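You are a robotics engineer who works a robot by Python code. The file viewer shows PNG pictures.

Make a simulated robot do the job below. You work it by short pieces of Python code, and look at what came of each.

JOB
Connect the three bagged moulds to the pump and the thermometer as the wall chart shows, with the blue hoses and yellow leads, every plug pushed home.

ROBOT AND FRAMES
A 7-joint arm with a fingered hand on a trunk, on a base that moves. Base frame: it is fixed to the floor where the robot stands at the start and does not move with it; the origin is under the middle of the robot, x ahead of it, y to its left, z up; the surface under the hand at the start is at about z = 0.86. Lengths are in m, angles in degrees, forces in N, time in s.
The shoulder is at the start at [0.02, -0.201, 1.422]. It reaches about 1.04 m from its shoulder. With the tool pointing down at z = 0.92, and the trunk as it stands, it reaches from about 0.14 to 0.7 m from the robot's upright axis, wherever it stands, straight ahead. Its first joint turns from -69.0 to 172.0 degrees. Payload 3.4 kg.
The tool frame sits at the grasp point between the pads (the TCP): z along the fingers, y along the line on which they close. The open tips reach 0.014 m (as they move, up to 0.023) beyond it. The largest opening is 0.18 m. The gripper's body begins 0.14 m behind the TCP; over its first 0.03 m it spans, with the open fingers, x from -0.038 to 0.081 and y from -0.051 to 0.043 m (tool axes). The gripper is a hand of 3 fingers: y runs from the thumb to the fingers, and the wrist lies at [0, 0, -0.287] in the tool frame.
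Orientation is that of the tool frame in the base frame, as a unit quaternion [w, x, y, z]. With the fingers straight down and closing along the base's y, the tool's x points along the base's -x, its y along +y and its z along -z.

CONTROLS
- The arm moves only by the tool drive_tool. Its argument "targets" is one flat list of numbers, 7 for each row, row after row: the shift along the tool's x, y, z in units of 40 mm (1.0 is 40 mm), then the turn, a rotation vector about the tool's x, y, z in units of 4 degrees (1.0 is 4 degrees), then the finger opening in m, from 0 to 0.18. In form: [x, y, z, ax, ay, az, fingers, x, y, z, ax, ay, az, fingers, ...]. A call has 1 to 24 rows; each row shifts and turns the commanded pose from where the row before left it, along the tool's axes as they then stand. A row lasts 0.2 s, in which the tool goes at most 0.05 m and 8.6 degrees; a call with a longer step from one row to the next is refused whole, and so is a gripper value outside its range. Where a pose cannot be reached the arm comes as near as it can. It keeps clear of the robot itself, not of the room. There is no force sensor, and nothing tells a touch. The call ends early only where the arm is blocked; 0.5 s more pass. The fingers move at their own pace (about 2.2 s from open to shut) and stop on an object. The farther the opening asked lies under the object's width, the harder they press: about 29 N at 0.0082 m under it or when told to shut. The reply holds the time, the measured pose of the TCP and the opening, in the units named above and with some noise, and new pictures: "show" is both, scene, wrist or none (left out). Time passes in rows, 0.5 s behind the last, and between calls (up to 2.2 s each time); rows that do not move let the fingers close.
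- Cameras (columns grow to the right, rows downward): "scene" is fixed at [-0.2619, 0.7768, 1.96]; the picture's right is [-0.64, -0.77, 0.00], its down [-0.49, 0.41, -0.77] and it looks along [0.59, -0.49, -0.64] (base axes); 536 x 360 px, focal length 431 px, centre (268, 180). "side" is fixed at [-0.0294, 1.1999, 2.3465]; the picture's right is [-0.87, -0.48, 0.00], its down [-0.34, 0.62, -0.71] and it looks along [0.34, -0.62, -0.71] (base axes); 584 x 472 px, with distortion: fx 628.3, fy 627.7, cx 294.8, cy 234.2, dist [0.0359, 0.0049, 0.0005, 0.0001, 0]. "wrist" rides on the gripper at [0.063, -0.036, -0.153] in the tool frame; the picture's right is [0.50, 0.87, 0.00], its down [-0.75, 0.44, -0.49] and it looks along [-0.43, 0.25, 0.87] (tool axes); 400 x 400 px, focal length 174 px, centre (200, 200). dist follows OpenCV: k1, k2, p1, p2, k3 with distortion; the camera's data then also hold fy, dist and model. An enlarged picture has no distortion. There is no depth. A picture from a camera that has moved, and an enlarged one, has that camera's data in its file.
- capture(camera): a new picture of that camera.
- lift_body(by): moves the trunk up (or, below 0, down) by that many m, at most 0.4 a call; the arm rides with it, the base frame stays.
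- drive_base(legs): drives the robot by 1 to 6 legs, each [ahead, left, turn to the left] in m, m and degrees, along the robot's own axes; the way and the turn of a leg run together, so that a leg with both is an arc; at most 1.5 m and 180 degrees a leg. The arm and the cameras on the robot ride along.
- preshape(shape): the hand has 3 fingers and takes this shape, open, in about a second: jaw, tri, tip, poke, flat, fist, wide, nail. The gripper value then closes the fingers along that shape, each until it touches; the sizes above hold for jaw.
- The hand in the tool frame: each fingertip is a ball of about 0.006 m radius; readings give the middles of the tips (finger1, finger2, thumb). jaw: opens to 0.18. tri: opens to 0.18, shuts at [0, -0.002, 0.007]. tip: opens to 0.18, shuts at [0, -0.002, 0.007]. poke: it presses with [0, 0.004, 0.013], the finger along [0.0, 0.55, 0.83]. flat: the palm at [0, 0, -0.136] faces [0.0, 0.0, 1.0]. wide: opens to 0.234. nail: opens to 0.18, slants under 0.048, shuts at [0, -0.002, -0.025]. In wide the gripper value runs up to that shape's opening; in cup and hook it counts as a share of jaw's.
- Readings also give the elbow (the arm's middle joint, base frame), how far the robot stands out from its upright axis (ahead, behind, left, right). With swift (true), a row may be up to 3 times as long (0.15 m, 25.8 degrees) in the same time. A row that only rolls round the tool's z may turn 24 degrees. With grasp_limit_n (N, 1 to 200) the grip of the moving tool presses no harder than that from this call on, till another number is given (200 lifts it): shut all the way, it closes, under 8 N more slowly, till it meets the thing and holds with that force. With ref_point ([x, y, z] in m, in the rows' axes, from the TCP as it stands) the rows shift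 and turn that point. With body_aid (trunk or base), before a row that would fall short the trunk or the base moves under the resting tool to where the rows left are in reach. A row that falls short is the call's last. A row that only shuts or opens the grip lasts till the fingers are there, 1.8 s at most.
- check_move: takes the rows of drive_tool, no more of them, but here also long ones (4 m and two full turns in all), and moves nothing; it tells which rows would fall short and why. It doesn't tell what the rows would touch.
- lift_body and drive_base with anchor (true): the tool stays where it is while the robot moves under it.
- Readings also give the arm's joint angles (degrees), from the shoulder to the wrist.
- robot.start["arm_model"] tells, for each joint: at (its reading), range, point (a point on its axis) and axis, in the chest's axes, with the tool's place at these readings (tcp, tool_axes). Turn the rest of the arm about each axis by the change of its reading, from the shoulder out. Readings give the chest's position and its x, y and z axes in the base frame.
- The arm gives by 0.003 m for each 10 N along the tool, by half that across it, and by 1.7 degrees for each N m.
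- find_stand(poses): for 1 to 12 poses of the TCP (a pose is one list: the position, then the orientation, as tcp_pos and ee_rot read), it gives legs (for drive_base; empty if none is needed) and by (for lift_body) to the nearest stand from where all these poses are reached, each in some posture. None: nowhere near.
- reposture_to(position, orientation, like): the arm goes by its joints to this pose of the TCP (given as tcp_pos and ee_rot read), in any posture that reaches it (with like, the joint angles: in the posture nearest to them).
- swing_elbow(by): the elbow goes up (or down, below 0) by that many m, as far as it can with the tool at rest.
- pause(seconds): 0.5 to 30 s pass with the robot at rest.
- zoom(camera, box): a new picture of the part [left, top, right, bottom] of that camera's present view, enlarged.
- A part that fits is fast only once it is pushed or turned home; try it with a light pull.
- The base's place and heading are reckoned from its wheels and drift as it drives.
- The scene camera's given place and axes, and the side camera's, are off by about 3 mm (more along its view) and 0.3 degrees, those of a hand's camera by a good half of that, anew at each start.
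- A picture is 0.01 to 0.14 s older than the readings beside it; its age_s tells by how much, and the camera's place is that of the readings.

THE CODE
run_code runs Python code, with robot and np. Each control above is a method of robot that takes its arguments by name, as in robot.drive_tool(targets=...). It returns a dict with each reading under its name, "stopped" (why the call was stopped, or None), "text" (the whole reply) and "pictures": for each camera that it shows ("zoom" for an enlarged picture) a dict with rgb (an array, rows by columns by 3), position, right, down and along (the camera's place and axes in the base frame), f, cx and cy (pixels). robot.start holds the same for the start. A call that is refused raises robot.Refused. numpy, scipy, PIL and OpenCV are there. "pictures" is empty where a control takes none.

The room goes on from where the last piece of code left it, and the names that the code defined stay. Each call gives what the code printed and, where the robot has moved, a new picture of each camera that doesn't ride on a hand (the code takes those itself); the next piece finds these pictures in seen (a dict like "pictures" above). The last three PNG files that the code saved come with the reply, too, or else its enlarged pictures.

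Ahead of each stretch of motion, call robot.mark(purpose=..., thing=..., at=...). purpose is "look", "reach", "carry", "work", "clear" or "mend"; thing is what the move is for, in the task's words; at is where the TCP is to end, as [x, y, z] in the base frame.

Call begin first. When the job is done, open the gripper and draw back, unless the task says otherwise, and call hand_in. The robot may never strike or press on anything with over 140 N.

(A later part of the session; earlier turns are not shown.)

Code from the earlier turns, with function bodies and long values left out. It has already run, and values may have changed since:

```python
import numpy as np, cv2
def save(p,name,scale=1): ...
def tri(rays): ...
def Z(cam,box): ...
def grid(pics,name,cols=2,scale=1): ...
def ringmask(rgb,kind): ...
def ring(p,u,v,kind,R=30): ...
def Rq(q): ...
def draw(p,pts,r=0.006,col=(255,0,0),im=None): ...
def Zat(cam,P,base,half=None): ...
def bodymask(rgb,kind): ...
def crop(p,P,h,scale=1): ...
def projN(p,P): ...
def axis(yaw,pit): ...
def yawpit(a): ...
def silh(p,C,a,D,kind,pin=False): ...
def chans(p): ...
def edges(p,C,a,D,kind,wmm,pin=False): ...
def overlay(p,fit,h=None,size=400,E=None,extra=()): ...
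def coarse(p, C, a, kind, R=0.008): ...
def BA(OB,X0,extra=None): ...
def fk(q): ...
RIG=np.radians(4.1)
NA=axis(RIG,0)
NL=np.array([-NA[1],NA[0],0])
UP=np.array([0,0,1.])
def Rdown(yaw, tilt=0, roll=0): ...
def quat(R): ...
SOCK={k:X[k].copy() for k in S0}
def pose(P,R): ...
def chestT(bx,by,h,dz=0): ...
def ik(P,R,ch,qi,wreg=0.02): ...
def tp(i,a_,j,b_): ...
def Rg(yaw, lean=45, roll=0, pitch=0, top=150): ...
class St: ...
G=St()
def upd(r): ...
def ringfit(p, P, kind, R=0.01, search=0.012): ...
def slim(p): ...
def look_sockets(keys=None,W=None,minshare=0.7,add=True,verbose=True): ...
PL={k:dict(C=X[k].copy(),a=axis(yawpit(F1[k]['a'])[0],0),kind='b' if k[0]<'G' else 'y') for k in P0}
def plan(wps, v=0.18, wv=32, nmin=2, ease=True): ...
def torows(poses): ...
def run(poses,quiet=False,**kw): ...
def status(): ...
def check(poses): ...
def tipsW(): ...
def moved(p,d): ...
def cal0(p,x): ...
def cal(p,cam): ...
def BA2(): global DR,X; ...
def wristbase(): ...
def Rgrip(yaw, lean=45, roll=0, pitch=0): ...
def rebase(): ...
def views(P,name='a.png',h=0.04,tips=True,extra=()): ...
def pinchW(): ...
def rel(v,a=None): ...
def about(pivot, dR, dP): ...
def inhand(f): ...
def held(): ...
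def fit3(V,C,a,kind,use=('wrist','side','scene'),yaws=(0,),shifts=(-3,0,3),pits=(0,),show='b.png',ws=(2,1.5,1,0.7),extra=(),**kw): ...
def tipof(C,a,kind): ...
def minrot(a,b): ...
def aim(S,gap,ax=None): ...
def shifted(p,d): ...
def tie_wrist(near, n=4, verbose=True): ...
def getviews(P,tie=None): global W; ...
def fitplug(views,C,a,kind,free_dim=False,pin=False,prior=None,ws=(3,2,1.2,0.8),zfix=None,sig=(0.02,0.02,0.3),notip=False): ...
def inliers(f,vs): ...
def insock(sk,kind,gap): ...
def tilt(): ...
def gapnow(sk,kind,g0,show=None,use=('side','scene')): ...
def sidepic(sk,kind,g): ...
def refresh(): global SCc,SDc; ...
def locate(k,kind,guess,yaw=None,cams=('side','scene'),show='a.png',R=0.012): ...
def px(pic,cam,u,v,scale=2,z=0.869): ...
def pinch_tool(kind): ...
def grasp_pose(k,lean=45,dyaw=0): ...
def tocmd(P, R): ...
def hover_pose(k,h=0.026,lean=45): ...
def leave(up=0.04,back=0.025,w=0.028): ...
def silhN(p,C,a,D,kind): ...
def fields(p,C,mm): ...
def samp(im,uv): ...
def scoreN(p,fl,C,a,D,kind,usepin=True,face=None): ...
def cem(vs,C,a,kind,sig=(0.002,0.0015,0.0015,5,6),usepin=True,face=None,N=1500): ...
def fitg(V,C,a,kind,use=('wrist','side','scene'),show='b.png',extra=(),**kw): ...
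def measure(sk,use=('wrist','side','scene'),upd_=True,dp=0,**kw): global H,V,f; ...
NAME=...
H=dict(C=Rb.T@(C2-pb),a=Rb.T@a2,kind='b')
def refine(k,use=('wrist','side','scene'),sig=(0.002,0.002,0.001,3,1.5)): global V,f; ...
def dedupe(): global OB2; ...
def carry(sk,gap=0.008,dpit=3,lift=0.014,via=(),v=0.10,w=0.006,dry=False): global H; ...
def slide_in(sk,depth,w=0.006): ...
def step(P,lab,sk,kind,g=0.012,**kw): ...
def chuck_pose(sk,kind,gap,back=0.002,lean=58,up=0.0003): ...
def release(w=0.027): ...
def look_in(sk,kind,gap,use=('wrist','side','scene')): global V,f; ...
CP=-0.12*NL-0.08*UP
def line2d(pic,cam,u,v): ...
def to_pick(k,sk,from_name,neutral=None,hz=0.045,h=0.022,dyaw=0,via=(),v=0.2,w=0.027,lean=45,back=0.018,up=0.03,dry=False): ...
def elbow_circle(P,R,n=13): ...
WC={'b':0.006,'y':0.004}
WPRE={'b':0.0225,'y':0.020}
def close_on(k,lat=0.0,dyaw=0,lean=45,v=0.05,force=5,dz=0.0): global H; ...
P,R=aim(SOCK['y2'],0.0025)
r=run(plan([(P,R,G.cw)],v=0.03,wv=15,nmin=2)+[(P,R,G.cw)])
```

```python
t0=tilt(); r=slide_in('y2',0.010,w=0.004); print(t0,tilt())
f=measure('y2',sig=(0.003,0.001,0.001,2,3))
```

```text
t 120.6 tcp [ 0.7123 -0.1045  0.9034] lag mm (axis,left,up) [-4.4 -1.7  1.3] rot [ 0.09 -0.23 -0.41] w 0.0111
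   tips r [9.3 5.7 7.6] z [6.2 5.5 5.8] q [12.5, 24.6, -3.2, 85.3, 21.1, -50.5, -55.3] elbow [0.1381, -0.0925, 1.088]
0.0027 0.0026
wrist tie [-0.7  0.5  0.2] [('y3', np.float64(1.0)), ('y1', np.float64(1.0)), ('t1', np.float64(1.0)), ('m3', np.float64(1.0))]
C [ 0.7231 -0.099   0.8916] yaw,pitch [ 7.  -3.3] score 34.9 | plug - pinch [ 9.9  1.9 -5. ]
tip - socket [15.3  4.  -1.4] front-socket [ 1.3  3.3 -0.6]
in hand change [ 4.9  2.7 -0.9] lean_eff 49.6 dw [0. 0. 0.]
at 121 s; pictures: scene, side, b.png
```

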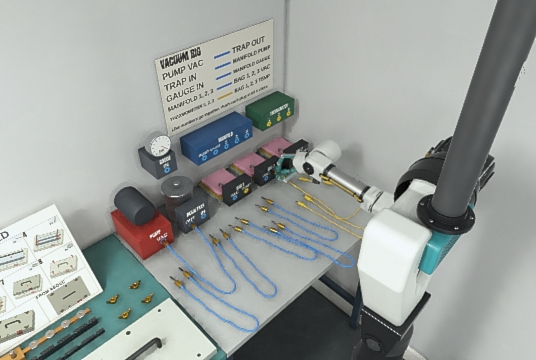

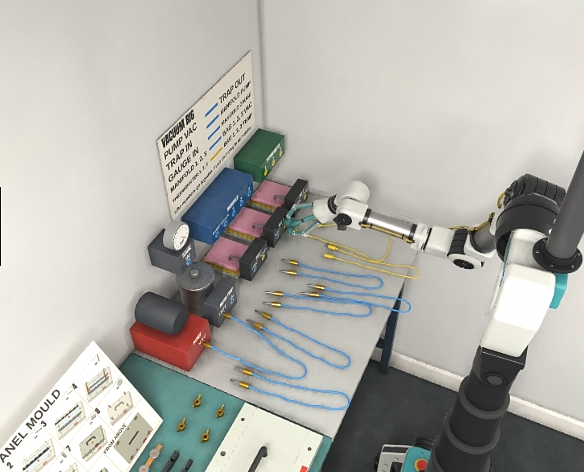

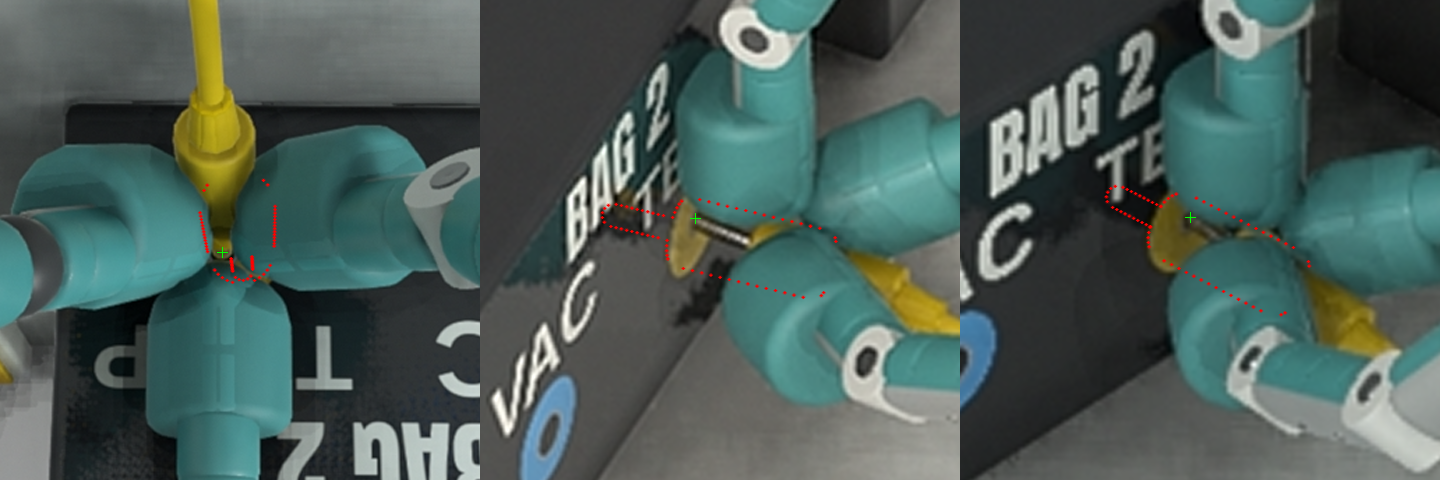

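```python
V=getviews(insock('y2','y',0.012))
f=fitg(V,insock('y2','y',0.012)-0.001*UP,axis(RIG,0.08),'y',sig=(0.002,0.001,0.0015,3,5),face=SOCK['y2'],extra=[SOCK['y2']])
print('tip',rel(tipof(f['C'],f['a'],'y')-SOCK['y2']),[rel(t-f['C'],f['a']) for t in tipsW()])
V2=views(SOCK['y2']-0.016*NA,extra=[],h=0.028,tips=True)
```

```text
wrist tie [-0.7  0.5  0.2] [('y3', np.float64(1.0)), ('y1', np.float64(1.0)), ('t1', np.float64(1.0)), ('m3', np.float64(1.0))]
C [ 0.7108 -0.1036  0.888 ] yaw,pitch [6.7 9.8] score 45.9 | plug - pinch [-4.7 -1.1 -8.5]
tip [2.4 0.2 1.2] [array([5. , 8.8, 8.3]), array([11.8,  0.7, 14.4]), array([ 4.3, -6.5,  8.7])]
at 121 s; pictures: b.png, a.png
```

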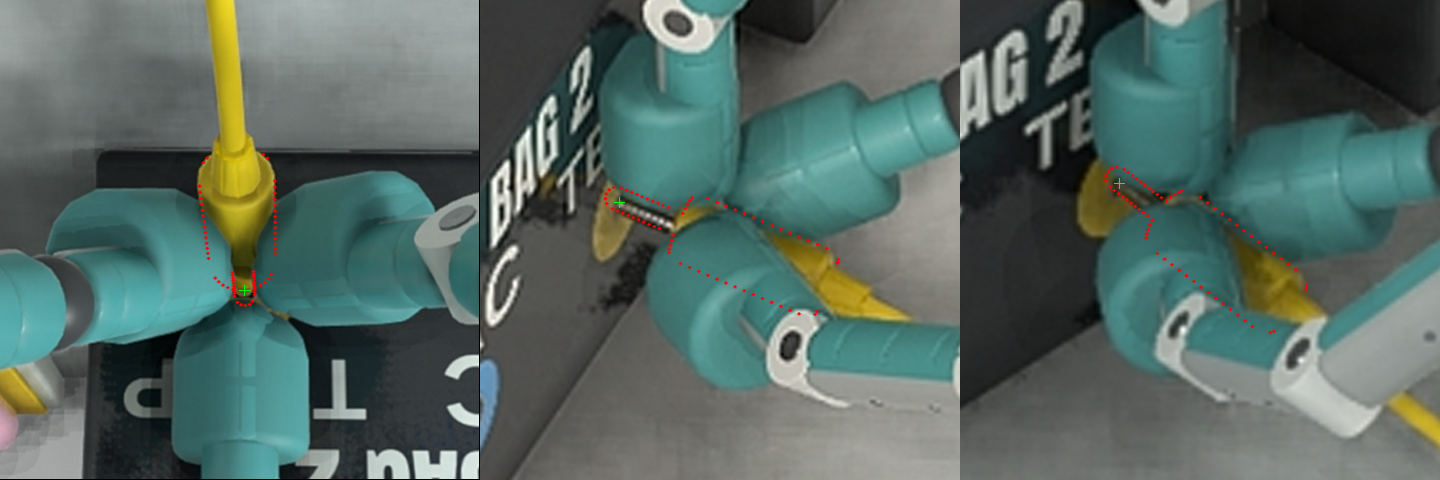

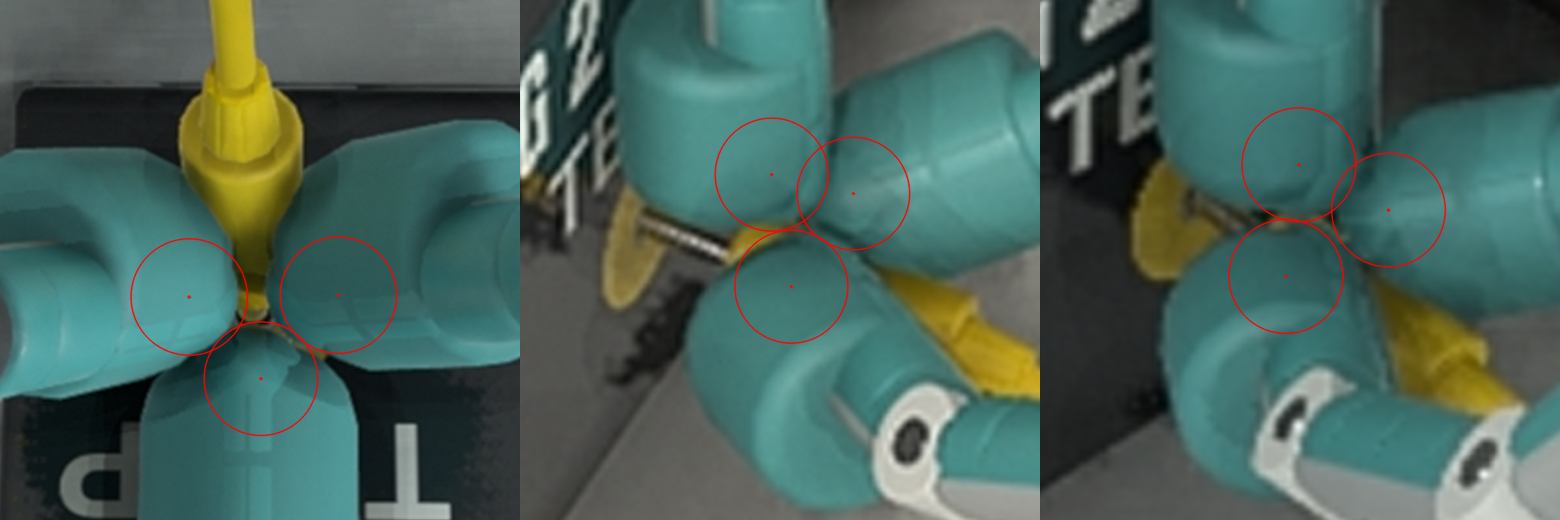

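```python
Rk=Rg(RIG,62); Pk=f['C']-0.0035*f['a']+0.001*UP-Rk@np.array([0,0,0.007]); 
CO=G.cp-G.p; print(rel(CO)); Pc=Pk+np.array([0.0035,0.0003,0.0])
robot.mark(purpose='mend',thing=NAME['y2'],at=[float(x) for x in Pk])
path=[(G.cp,G.cR,0.026)]+[(p_,R_,0.026) for p_,R_,_ in plan([(Pc,Rk,0.026)],v=0.04,wv=25)]
r=run(path+[path[-1]]); print(tilt())
V=getviews(f['C'])
f=fitg(V,f['C'],f['a'],'y',sig=(0.002,0.001,0.002,3,6),face=SOCK['y2'],extra=[SOCK['y2']])
print('tip',rel(tipof(f['C'],f['a'],'y')-SOCK['y2']),'centroid-plug',rel(G.p+G.R@[0,0,0.007]-f['C'],f['a']),rel(G.cp-G.p))
```

```text
[ 4.6  0.4 -1.9]
t 122.9 tcp [ 0.7004 -0.1054  0.8927] lag mm (axis,left,up) [-4.4 -1.   1. ] rot [-0.05  0.11 -0.12] w 0.0264
   tips r [20.7 19.2 19.4] z [8.1 6.7 6.9] q [4.0, 19.7, 1.3, 84.6, 17.2, -27.4, -57.7] elbow [0.0847, -0.0694, 1.0617]
0.0024
wrist tie [-0.4  0.3  0.1] [('v2', np.float64(0.58)), ('y3', np.float64(1.0)), ('y1', np.float64(1.0)), ('t1', np.float64(1.0))]
C [ 0.7124 -0.1032  0.8874] yaw,pitch [9.2 7. ] score 42.4 | plug - pinch [11.1  0.3  4.7]
tip [ 4.   1.6 -0.7] centroid-plug [-5.8 -1.3  3.8] [ 4.6  1.4 -2. ]
at 123 s; pictures: scene, side, b.png
```

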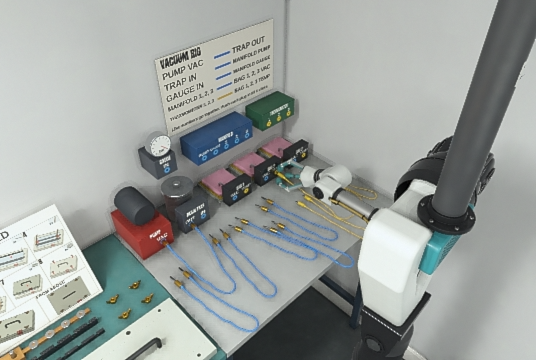

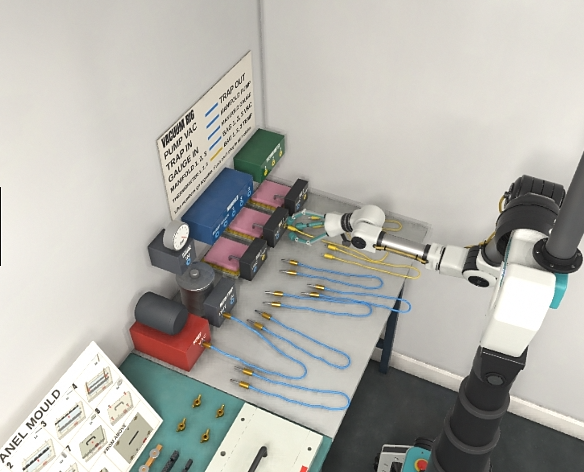

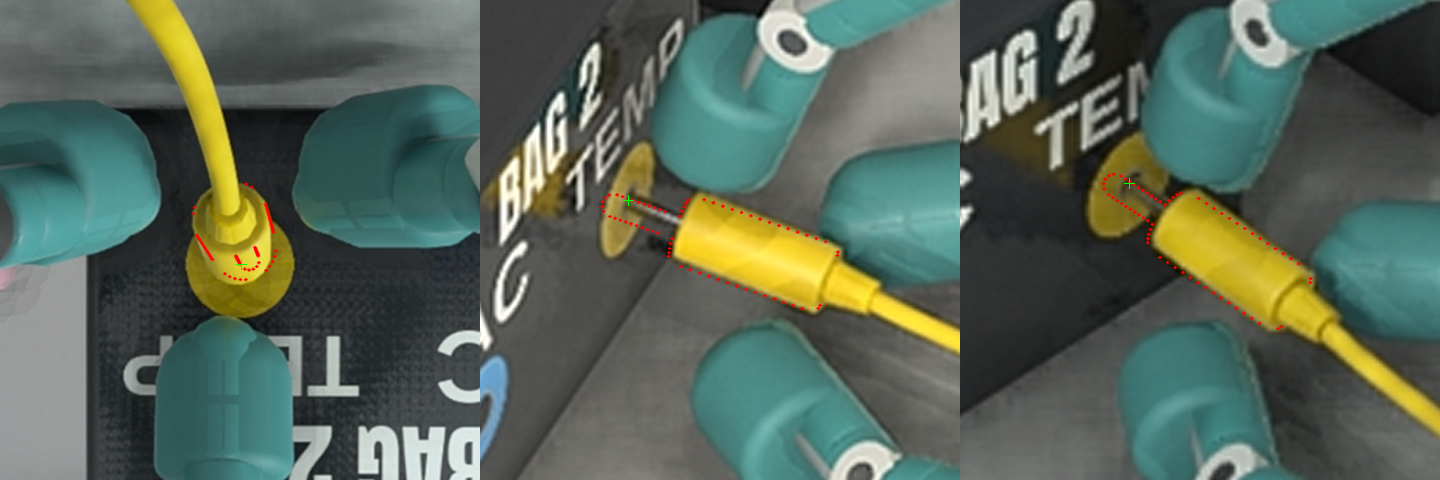

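```python
def unring(p,sk):
    # yellow ring is darker than the yellow plug: take it out of the body channel
    Y,F,T=chans(p); th=np.linspace(0,2*np.pi,32,endpoint=False)
    m=np.zeros(Y.shape,np.uint8); cv2.fillConvexPoly(m,(projN(p,SOCK[sk]+0.0112*(np.outer(np.cos(th),NL)+np.outer(np.sin(th),UP)))*16).astype(np.int32),1,8,4)
    sel=(m>0)&(Y>40)
    if sel.sum()<10: return
    thr=np.percentile(F[...,0][sel],20)+22
    p['_Y']=np.where(m>0,Y/(1+np.exp(-(F[...,0]-thr)/4)),Y).astype(np.float32)
_fitg=fitg
def fitg(V,C,a,kind,face=None,**kw):
    if kind=='y' and face is not None:
        sk=min(SOCK,key=lambda k:np.linalg.norm(SOCK[k]-face))
        for p in V.values():
            if '_ur' not in p: unring(p,sk); p['_ur']=1
    return _fitg(V,C,a,kind,face=face,**kw)
V=getviews(f['C'])
f=fitg(V,f['C'],f['a'],'y',sig=(0.002,0.001,0.002,3,6),face=SOCK['y2'],extra=[SOCK['y2']],show='a.png')
print('tip',rel(tipof(f['C'],f['a'],'y')-SOCK['y2']),'centroid-plug',rel(G.p+G.R@[0,0,0.007]-f['C'],f['a']))
want=f['C']-0.0045*f['a']+0.0015*UP; P=G.cp+want-(G.p+G.R@[0,0,0.007]); R=G.cR.copy(); print(rel(P-G.cp))
robot.mark(purpose='work',thing=NAME['y2'],at=[float(x) for x in G.p+0.012*NA+0.002*UP])
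r=run([(P,R,0.021),(P,R,0.021),(P,R,0.0),(P,R,0.0)],grasp_limit_n=12)
H=dict(C=G.R.T@(f['C']-G.p),a=G.R.T@f['a'],kind='y'); wristbase(); H['C']=G.R.T@(f['C']-G.p)
f=measure('y2',sig=(0.002,0.001,0.0015,3,6)); print(tilt(),'centroid-plug',rel(G.p+G.R@[0,0,0.007]-f['C'],f['a']))
```

```text
wrist tie [-0.5  0.5  0.2] [('y2', np.float64(0.75)), ('v2', np.float64(0.58)), ('y3', np.float64(1.0)), ('y1', np.float64(1.0))]
C [ 0.7121 -0.1031  0.8879] yaw,pitch [7.1 9.5] score 55.6 | plug - pinch [11.2  0.7  4.6]
tip [3.7 0.7 0.8] centroid-plug [-5.5 -1.4  3.7]
[ 1.5  1.5 -1.9]
t 124.4 tcp [ 0.703  -0.1027  0.8906] lag mm (axis,left,up) [-3.2  0.   0.8] rot [-0.09 -0.   -0.31] w 0.0118
   tips r [11.4 11.8  9.8] z [6.9 7.3 6.3] q [4.2, 19.4, 1.2, 84.1, 17.0, -27.0, -57.8] elbow [0.0876, -0.0678, 1.0623]
wrist tie [-0.5 -0.3 -0.3] [('y3', np.float64(1.0)), ('y1', np.float64(1.0)), ('t1', np.float64(1.0)), ('m3', np.float64(1.0))]
C [ 0.7118 -0.1024  0.8885] yaw,pitch [5.9 3.2] score 49.8 | plug - pinch [ 7.  -0.4  3.3]
tip - socket [ 3.8  0.9 -1.5] front-socket [-10.1   0.5  -2.3]
in hand change [0.3 1.  0.9] lean_eff 58.7 dw [ 0.  -0.1  0.3]
0.0021 centroid-plug [-4.  -0.6  0.8]
at 124 s; pictures: scene, side, a.png, b.png
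```

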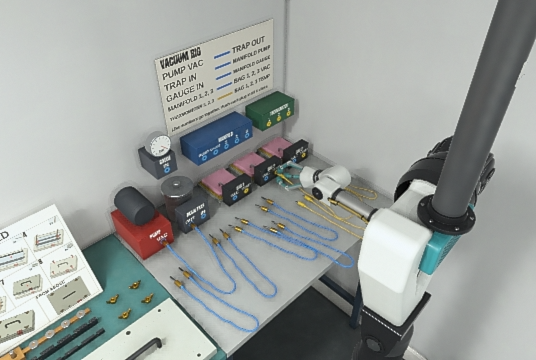

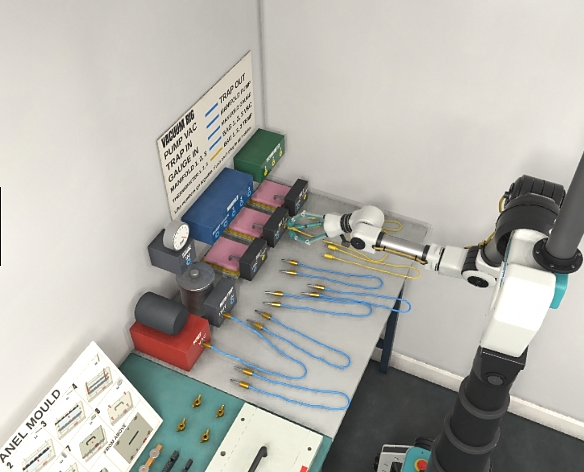

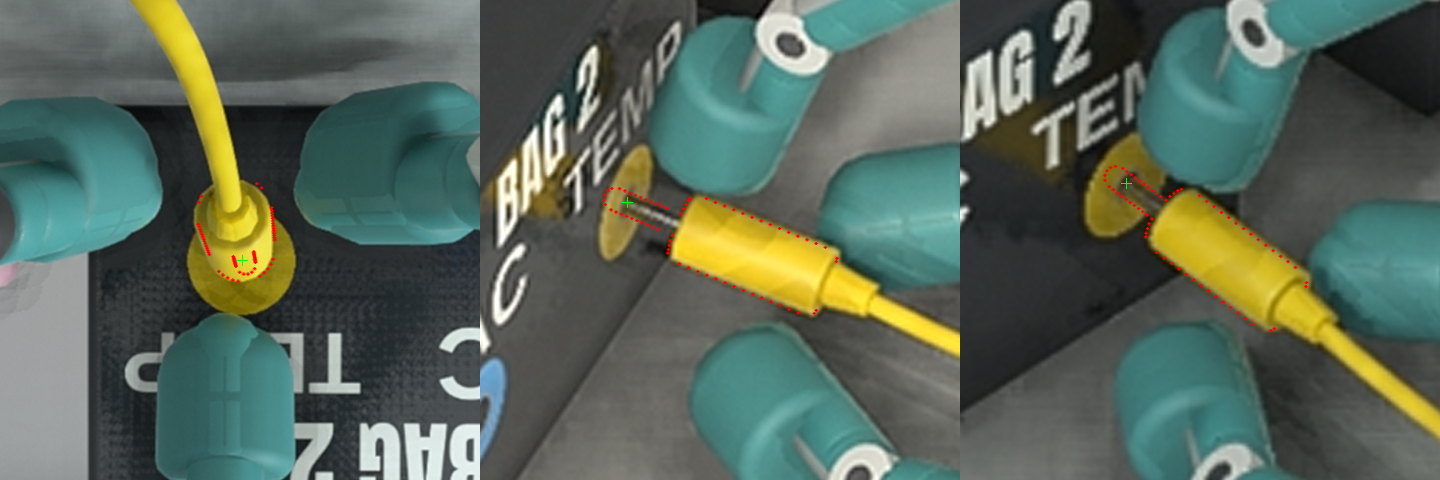

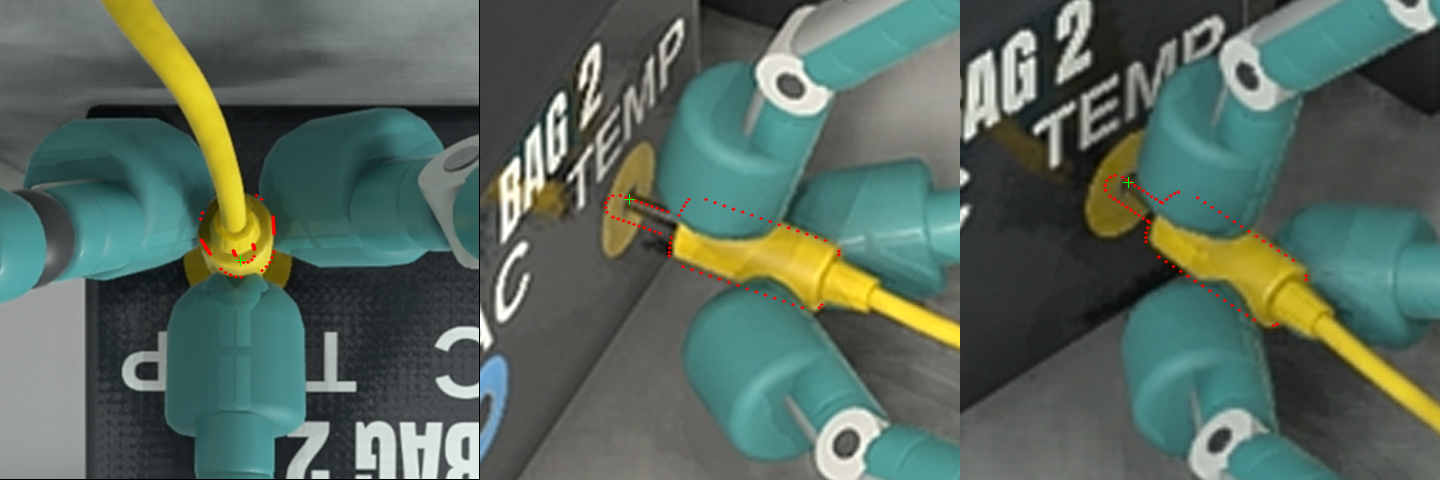

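```python
names=['plan','run','check','status','upd','tilt','rel','Z','Zat','save','grid','Rg','locate','to_pick','refine','grasp_pose','tocmd','close_on','measure','held','aim','about','carry','slide_in','chuck_pose','insock','look_in','getviews','fitg','views','gapnow','step','tipof','wristbase']
p=robot.capture(camera='side')['pictures']['side']; save(p,'b.png',2)
g=look_in('y2','y',0.010)
print(g,tilt())
```

```text
wrist tie [-0.5 -0.3 -0.3] [('y3', np.float64(1.0)), ('y1', np.float64(1.0)), ('t1', np.float64(1.0)), ('m3', np.float64(1.0))]
C [ 0.7118 -0.102   0.8897] yaw,pitch [ 4.2 -1.3] score 49.6 | plug - pinch [6.7 0.1 5.1]
front-socket [-10.1   0.4  -2. ] centroid-axis [-4.1 -0.6 -2.4] cmd-meas [ 4.6  1.  -2.5]
0.0101 0.0021
at 124 s; pictures: b.png
```

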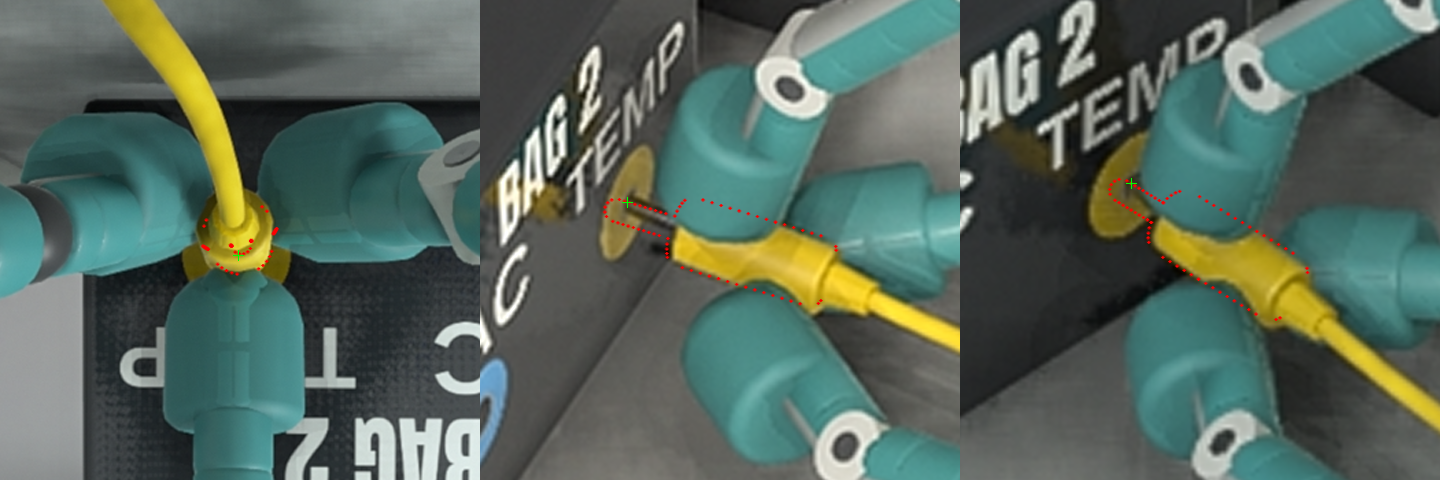

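```python
pics=[]
P0=G.cp+0.0025*UP
robot.mark(purpose='work',thing=NAME['y2'],at=[float(x) for x in P0+0.012*NA])
g=step(P0,'up','y2','y',0.010,grasp_limit_n=18)
g=step(P0+0.003*NA,'3','y2','y',0.009)
g=step(P0+0.006*NA+0.003*CP,'6','y2','y',0.007)
grid(pics,'c.png',3)
```

```text
up 0.0022 [-3.5 -0.6 -0.9] 0.0118 [10.  11.2  9.8] (np.float64(11.3), [29, 26])
3 0.0017 [-5.1 -1.9  0.7] 0.0112 [11.  11.2  9.8] (np.float64(10.5), [36, 26])
6 0.0017 [-4.4  0.7  1.1] 0.0114 [9.8 9.8 9.8] (np.float64(7.6), [32, 28])
at 127 s; pictures: scene, side, c.png
```

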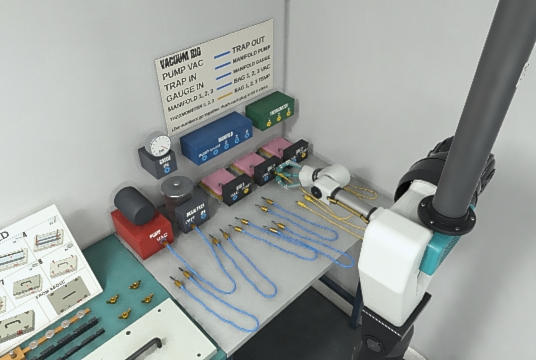

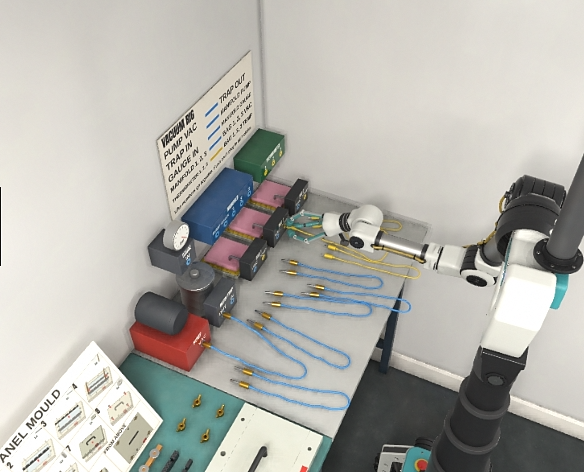

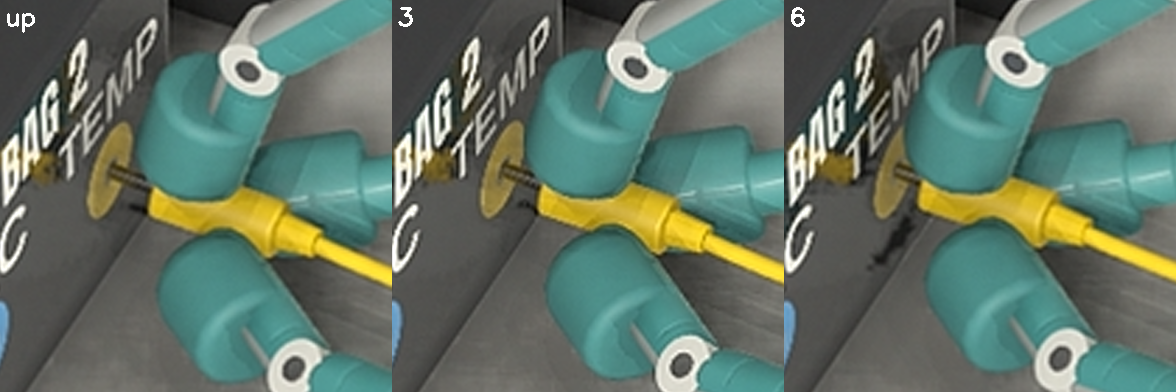

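```python
pics=[]
g=step(P0+0.010*NA+0.004*CP,'10','y2','y',0.004)
g=step(P0+0.014*NA+0.005*CP,'14','y2','y',0.002)
grid(pics,'c.png',3)
```

```text
10 0.0009 [-8.8 -0.9  2.2] 0.0115 [9.8 9.8 9.8] (np.float64(6.2), [32, 26])
14 0.0 [-9.   0.5  1.1] 0.0117 [9.8 9.8 9.8] (np.float64(4.5), [26, 28])
at 128 s; pictures: scene, side, c.png
```

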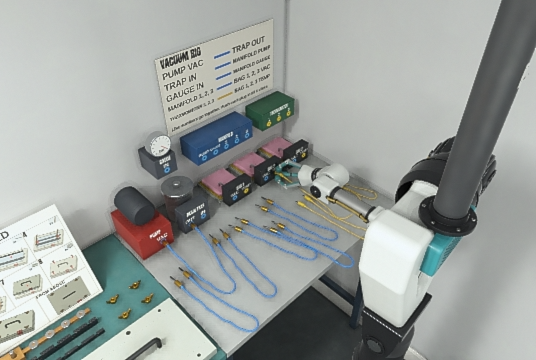

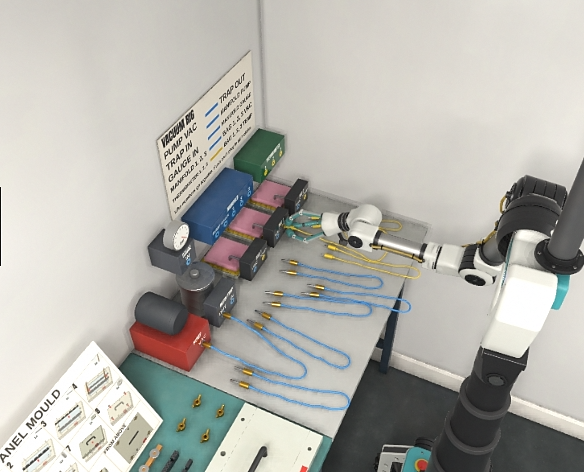

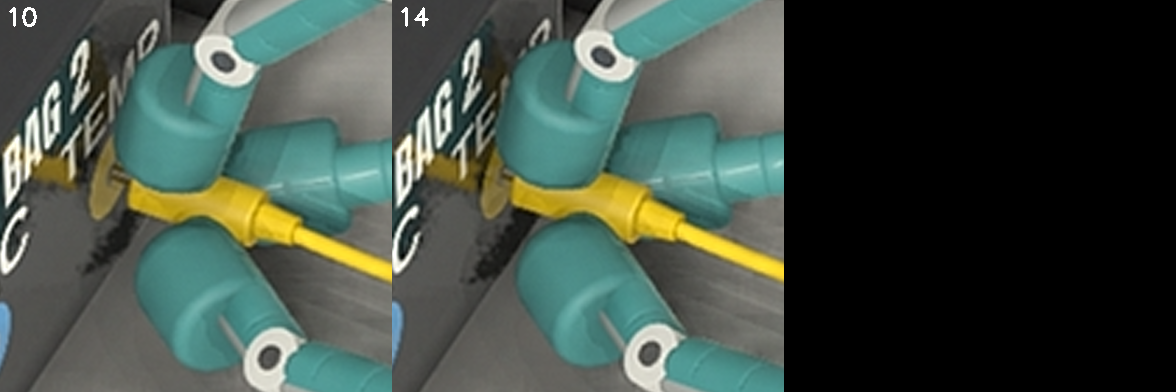

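```python
pics=[]
g=step(P0+0.017*NA+0.005*CP,'17','y2','y',0.002)
g=look_in('y2','y',0.002)
```

```text
17 0.0004 [-7.8 -2.   2. ] 0.0117 [9.8 9.8 9.8] (np.float64(1.0), [27, 24])
wrist tie [-1.1 -0.3 -0.6] [('y3', np.float64(1.0)), ('y1', np.float64(1.0)), ('t1', np.float64(1.0)), ('m3', np.float64(1.0))]
C [ 0.721  -0.1018  0.8912] yaw,pitch [ 4.7 -1.6] score 57.3 | plug - pinch [3.8 1.  3.7]
front-socket [-1.   0.1 -0.6] centroid-axis [-1.2 -1.1  0.3] cmd-meas [ 9.6  0.9 -3.1]
at 128 s; pictures: scene, side, b.png
```

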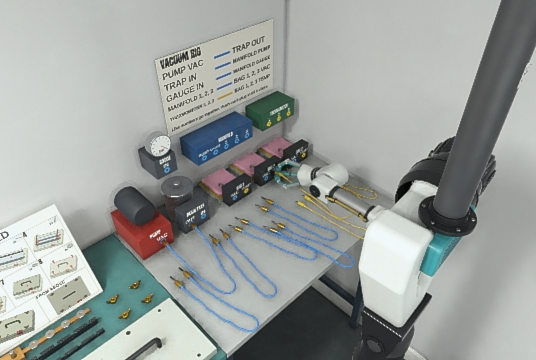

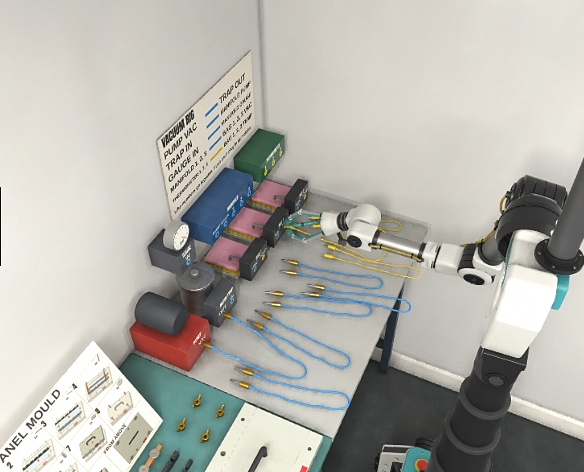

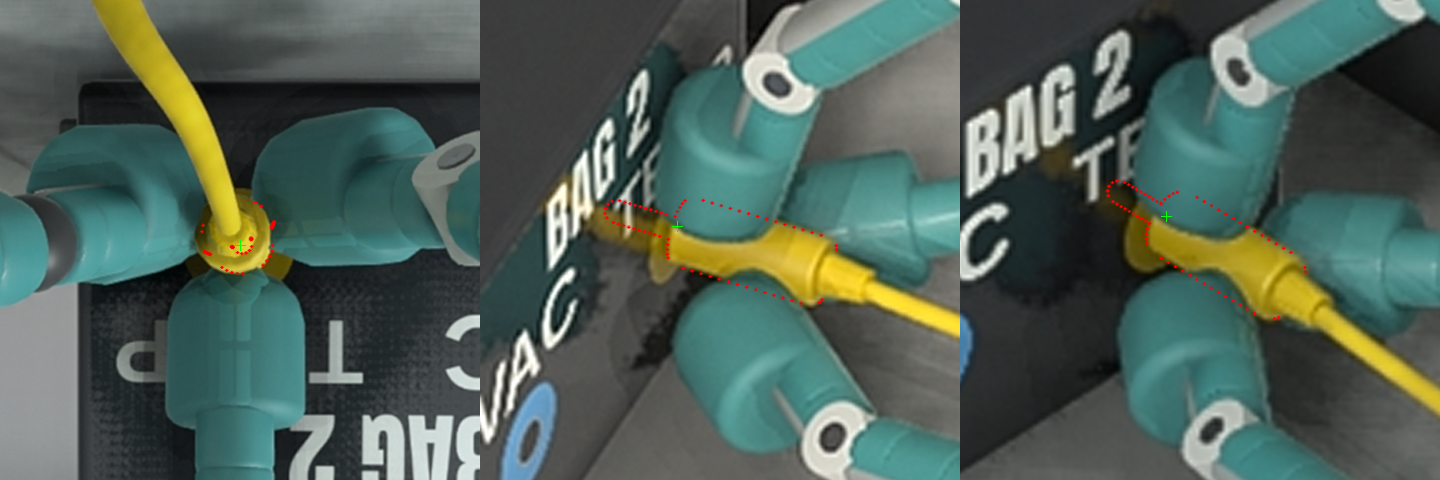

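```python
pics=[]
g=step(P0+0.0195*NA+0.005*CP,'19.5','y2','y',0.001)
g=step(P0+0.0125*NA,'12.5','y2','y',0.001)
g=step(P0+0.0085*NA,'8.5','y2','y',0.001)
grid(pics,'c.png',3)
```

```text
19.5 -0.0003 [-8.8 -0.4  4. ] 0.0118 [10.6  9.8  9.8] (np.float64(0.1), [22, 23])
12.5 0.0016 [-4.   0.1  2.1] 0.0116 [9.9 9.8 9.8] (np.float64(-1.7), [25, 13])
8.5 0.0028 [-0.5 -0.4  0.9] 0.0112 [ 9.7 10.1  9.8] (np.float64(-1.7), [26, 13])
at 130 s; pictures: scene, side, c.png
```

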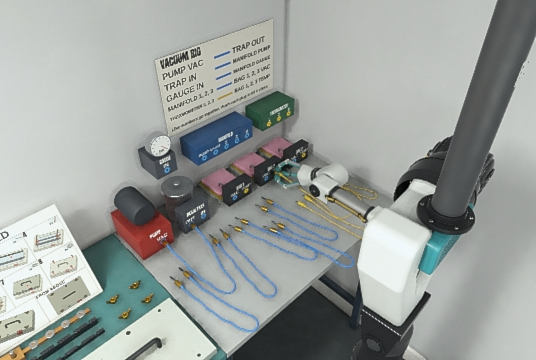

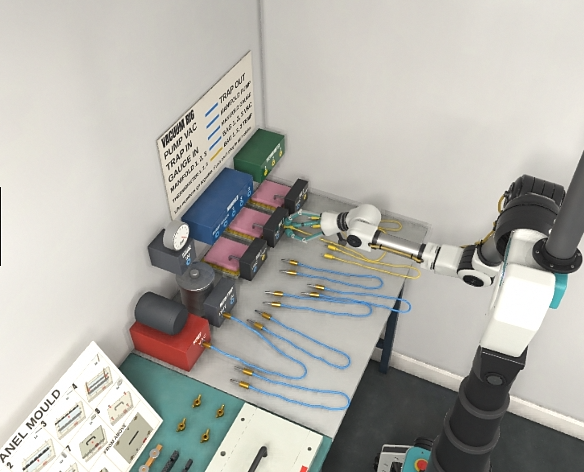

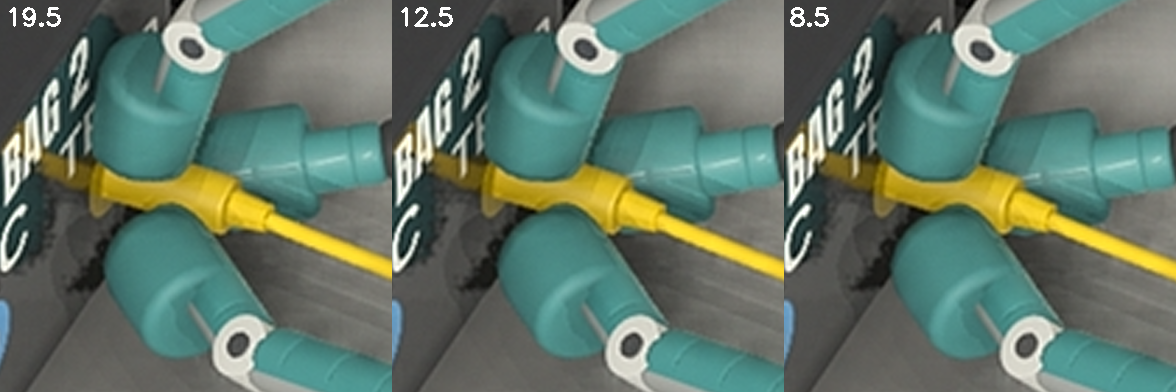

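```python
pics=[]
g=step(P0+0.0068*NA,'6.8','y2','y',0.001)
NEU=P0+0.0100*NA
p1=Z('side',[300,195,440,308]); p2=Z('scene',[280,160,400,241])
save(p1,'a.png',2); save(p2,'b.png',2); grid(pics,'c.png',3)
```

```text
6.8 0.0033 [ 0.8 -0.4  1. ] 0.0111 [ 9.7 10.1  9.8] (np.float64(-1.5), [24, 18])
at 131 s; pictures: scene, side, a.png, b.png, c.png
```

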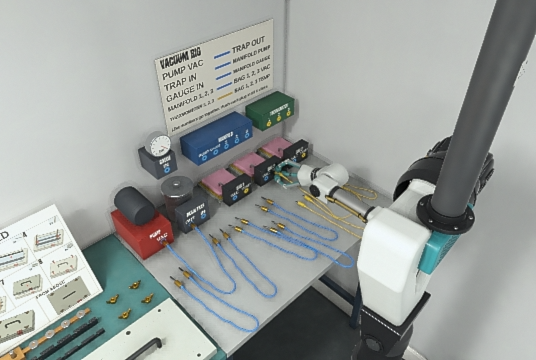

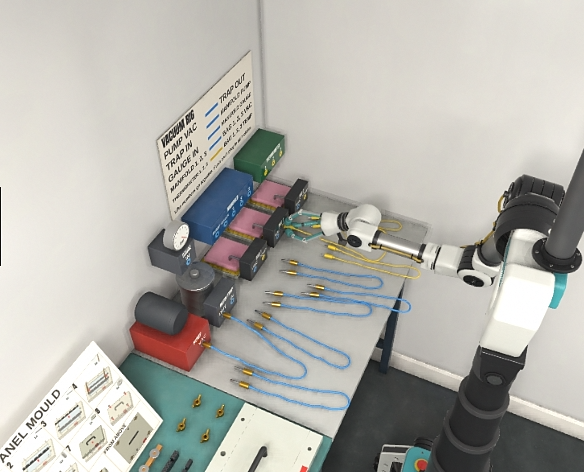

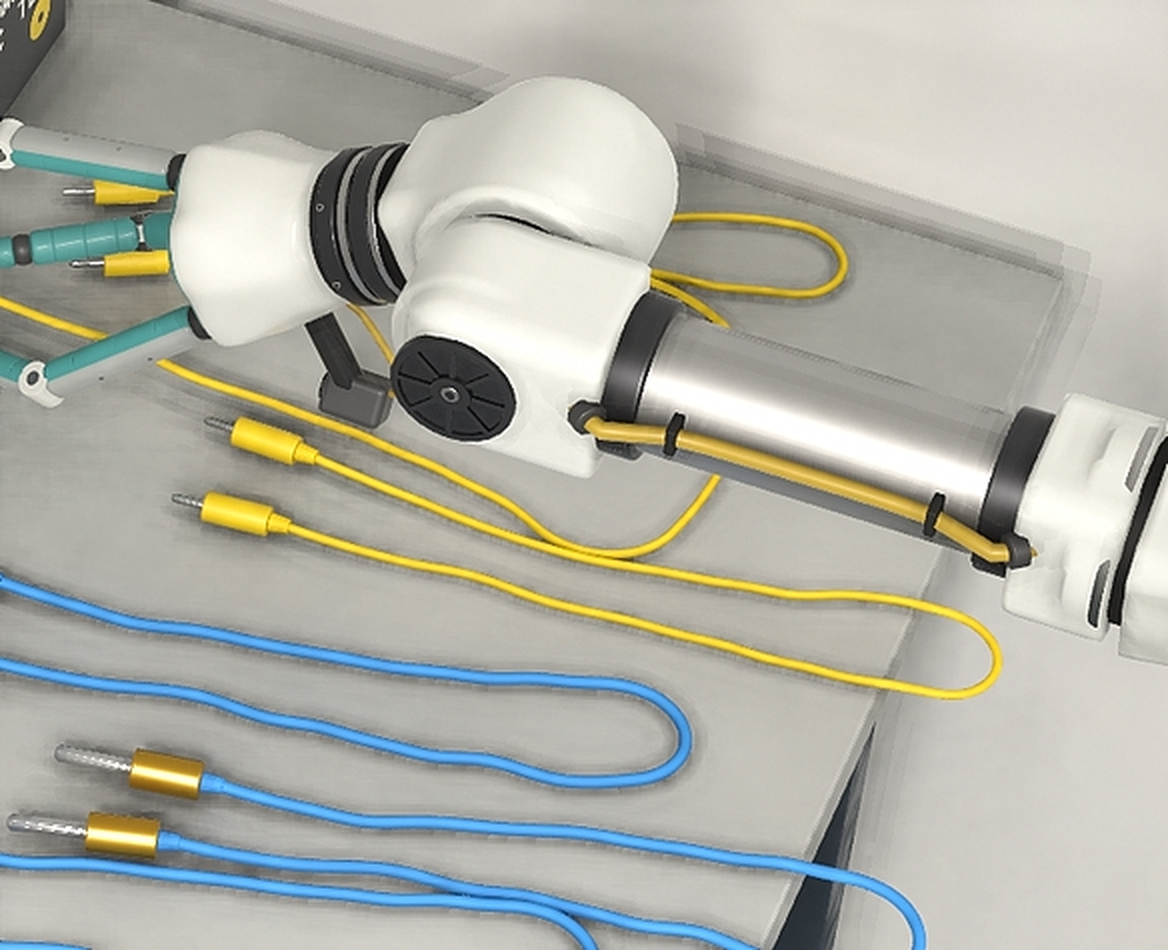

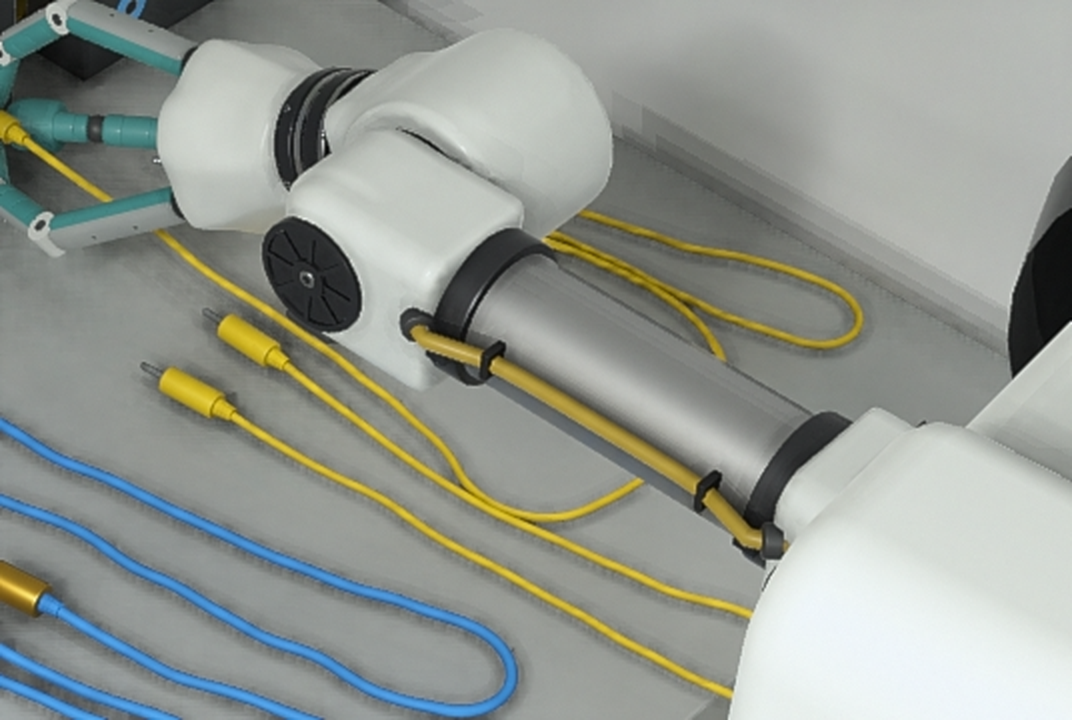

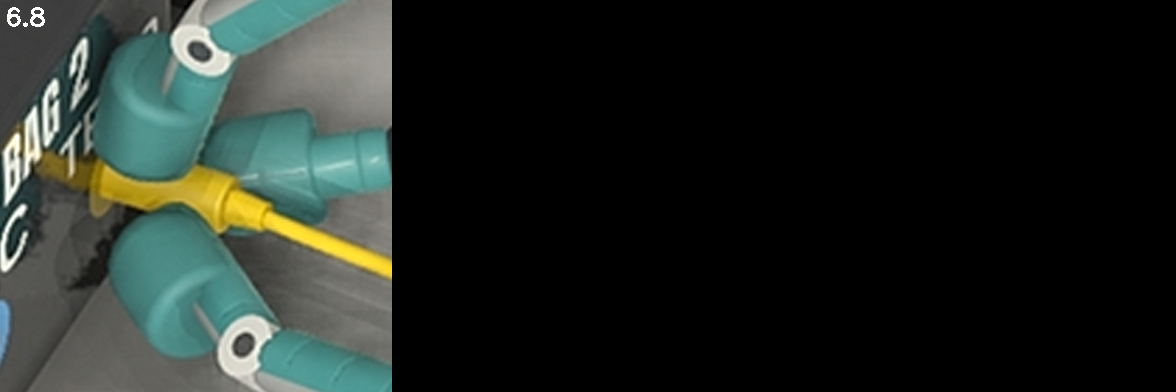

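```python
status(); print(G.r['stands out'])
print(PL['M1'],PL['M2'])
W=wristbase(); save(W,'b.png',2)
locate('M1','y',PL['M1']['C'],32,cams=('side',))
to_pick('M1','y3',NAME['y2'],neutral=NEU,dyaw=-5,w=0.025,dry=True)
Pg,Rp=grasp_pose('M1',45,-5); print(Pg,Pg-0.287*Rp[:,2])
```

```text
t 130.9 tcp [ 0.7138 -0.1023  0.8933] lag mm (axis,left,up) [ 0.8 -0.4  1. ] rot [-0.05 -0.04 -0.16] w 0.0111
   tips r [ 9.7 10.1  9.8] z [6.  5.7 6.3] q [5.8, 19.0, 1.4, 82.9, 17.6, -27.3, -59.1] elbow [0.0972, -0.067, 1.0638]
[0.713, 0.278, 0.256, 0.506]
{'C': array([ 0.65401399, -0.1717529 ,  0.86751455]), 'a': array([0.85066579, 0.52570687, 0.        ]), 'kind': 'y'} {'C': array([ 0.67720616, -0.20714153,  0.86754015]), 'a': array([0.84698069, 0.53162366, 0.        ]), 'kind': 'y'}
M1 [ 0.6539 -0.1723  0.8675] 30.0 [36]
9 rows; every row is in reach
fingertips at the last pose, as now bent (base frame): [[0.639, -0.168, 0.892], [0.652, -0.173, 0.902], [0.646, -0.185, 0.891]]
[ 0.64940147 -0.1748166   0.87669238] [ 0.465529   -0.26069684  1.07963202]
at 131 s; pictures: scene, side, b.png, a.png
```

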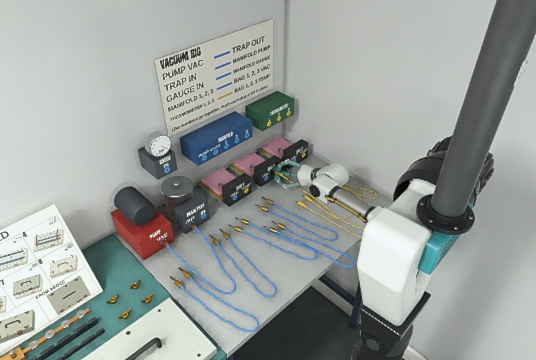

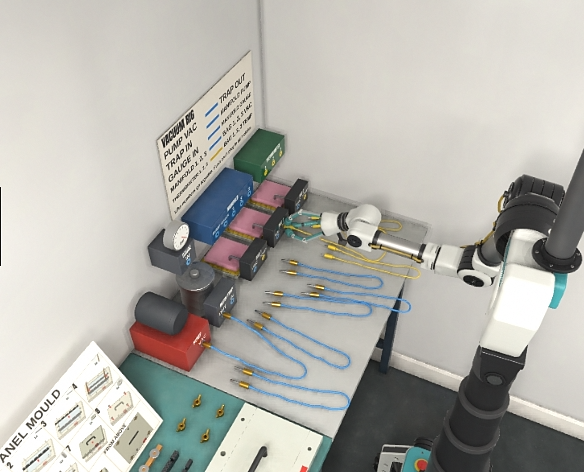

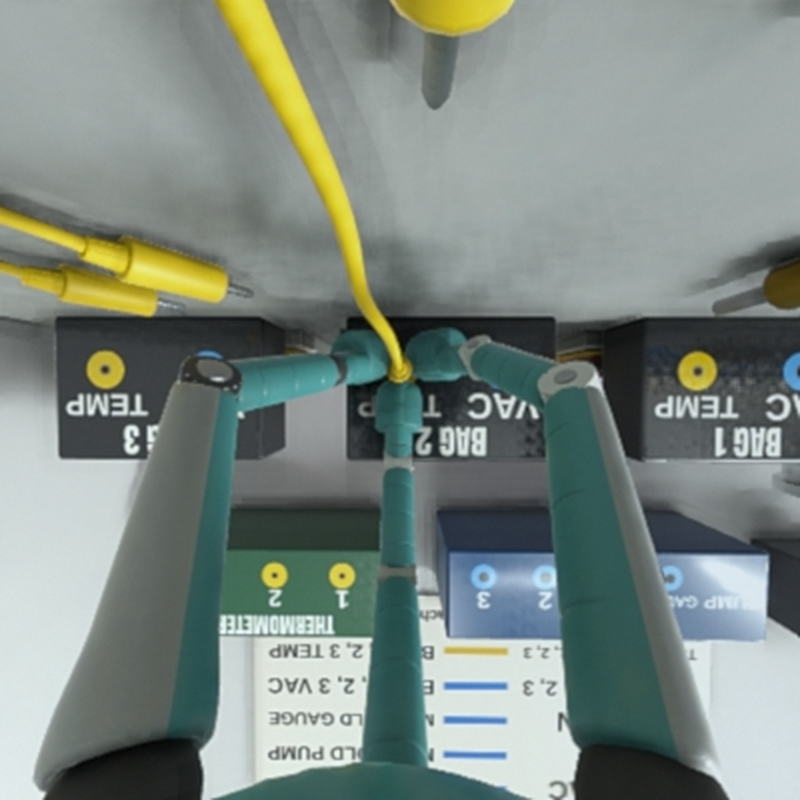

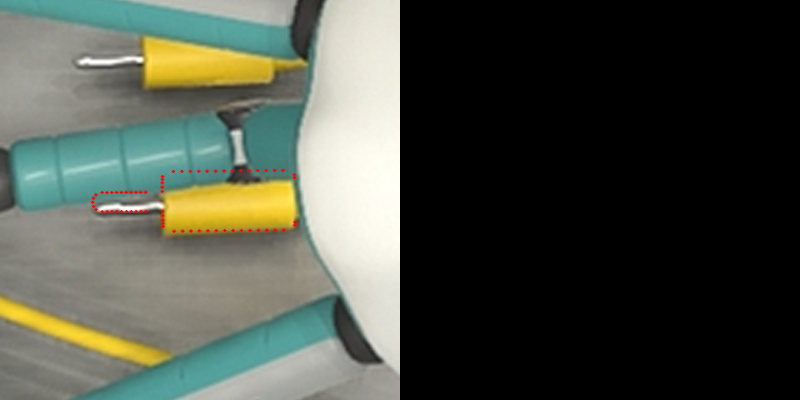

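```python
PL['M1']={'C': np.array([ 0.65401399, -0.1717529 ,  0.86751455]), 'a': np.array([0.85066579, 0.52570687, 0.        ]), 'kind': 'y'}
r=to_pick('M1','y3',NAME['y2'],neutral=NEU,dyaw=-6,w=0.025,v=0.15)
refine('M1')
p1=Z('side',[280,175,420,288]); save(p1,'a.png',2)
print(gapnow('y2','y',0.001,show='c.png'))
```

```text
t 134.5 tcp [ 0.6407 -0.1768  0.8981] lag mm (axis,left,up) [-5.2  0.2  0.4] rot [-0.29 -0.27 -0.21] w 0.0266
   tips r [18.2 19.8 17.6] z [7.6 7.  6.2] q [2.5, 51.1, -8.6, 87.4, 66.0, -40.8, -81.9] elbow [0.096, -0.2378, 1.1775]
stands out [0.641, 0.278, 0.256, 0.621]
wrist tie [-0.6  0.1 -0.2] [('v3', np.float64(1.0)), ('y2', np.float64(0.79)), ('v2', np.float64(1.0)), ('t1', np.float64(1.0))]
C [ 0.6548 -0.1719  0.8679] yaw,pitch [33.7  0.3] score 64.2 | plug - pinch [ 15.2  -3.9 -21.7]
moved [ 0.6 -0.6  0.4]
(np.float64(-2.0), [49, 28])
at 135 s; pictures: scene, side, b.png, a.png, c.png
```

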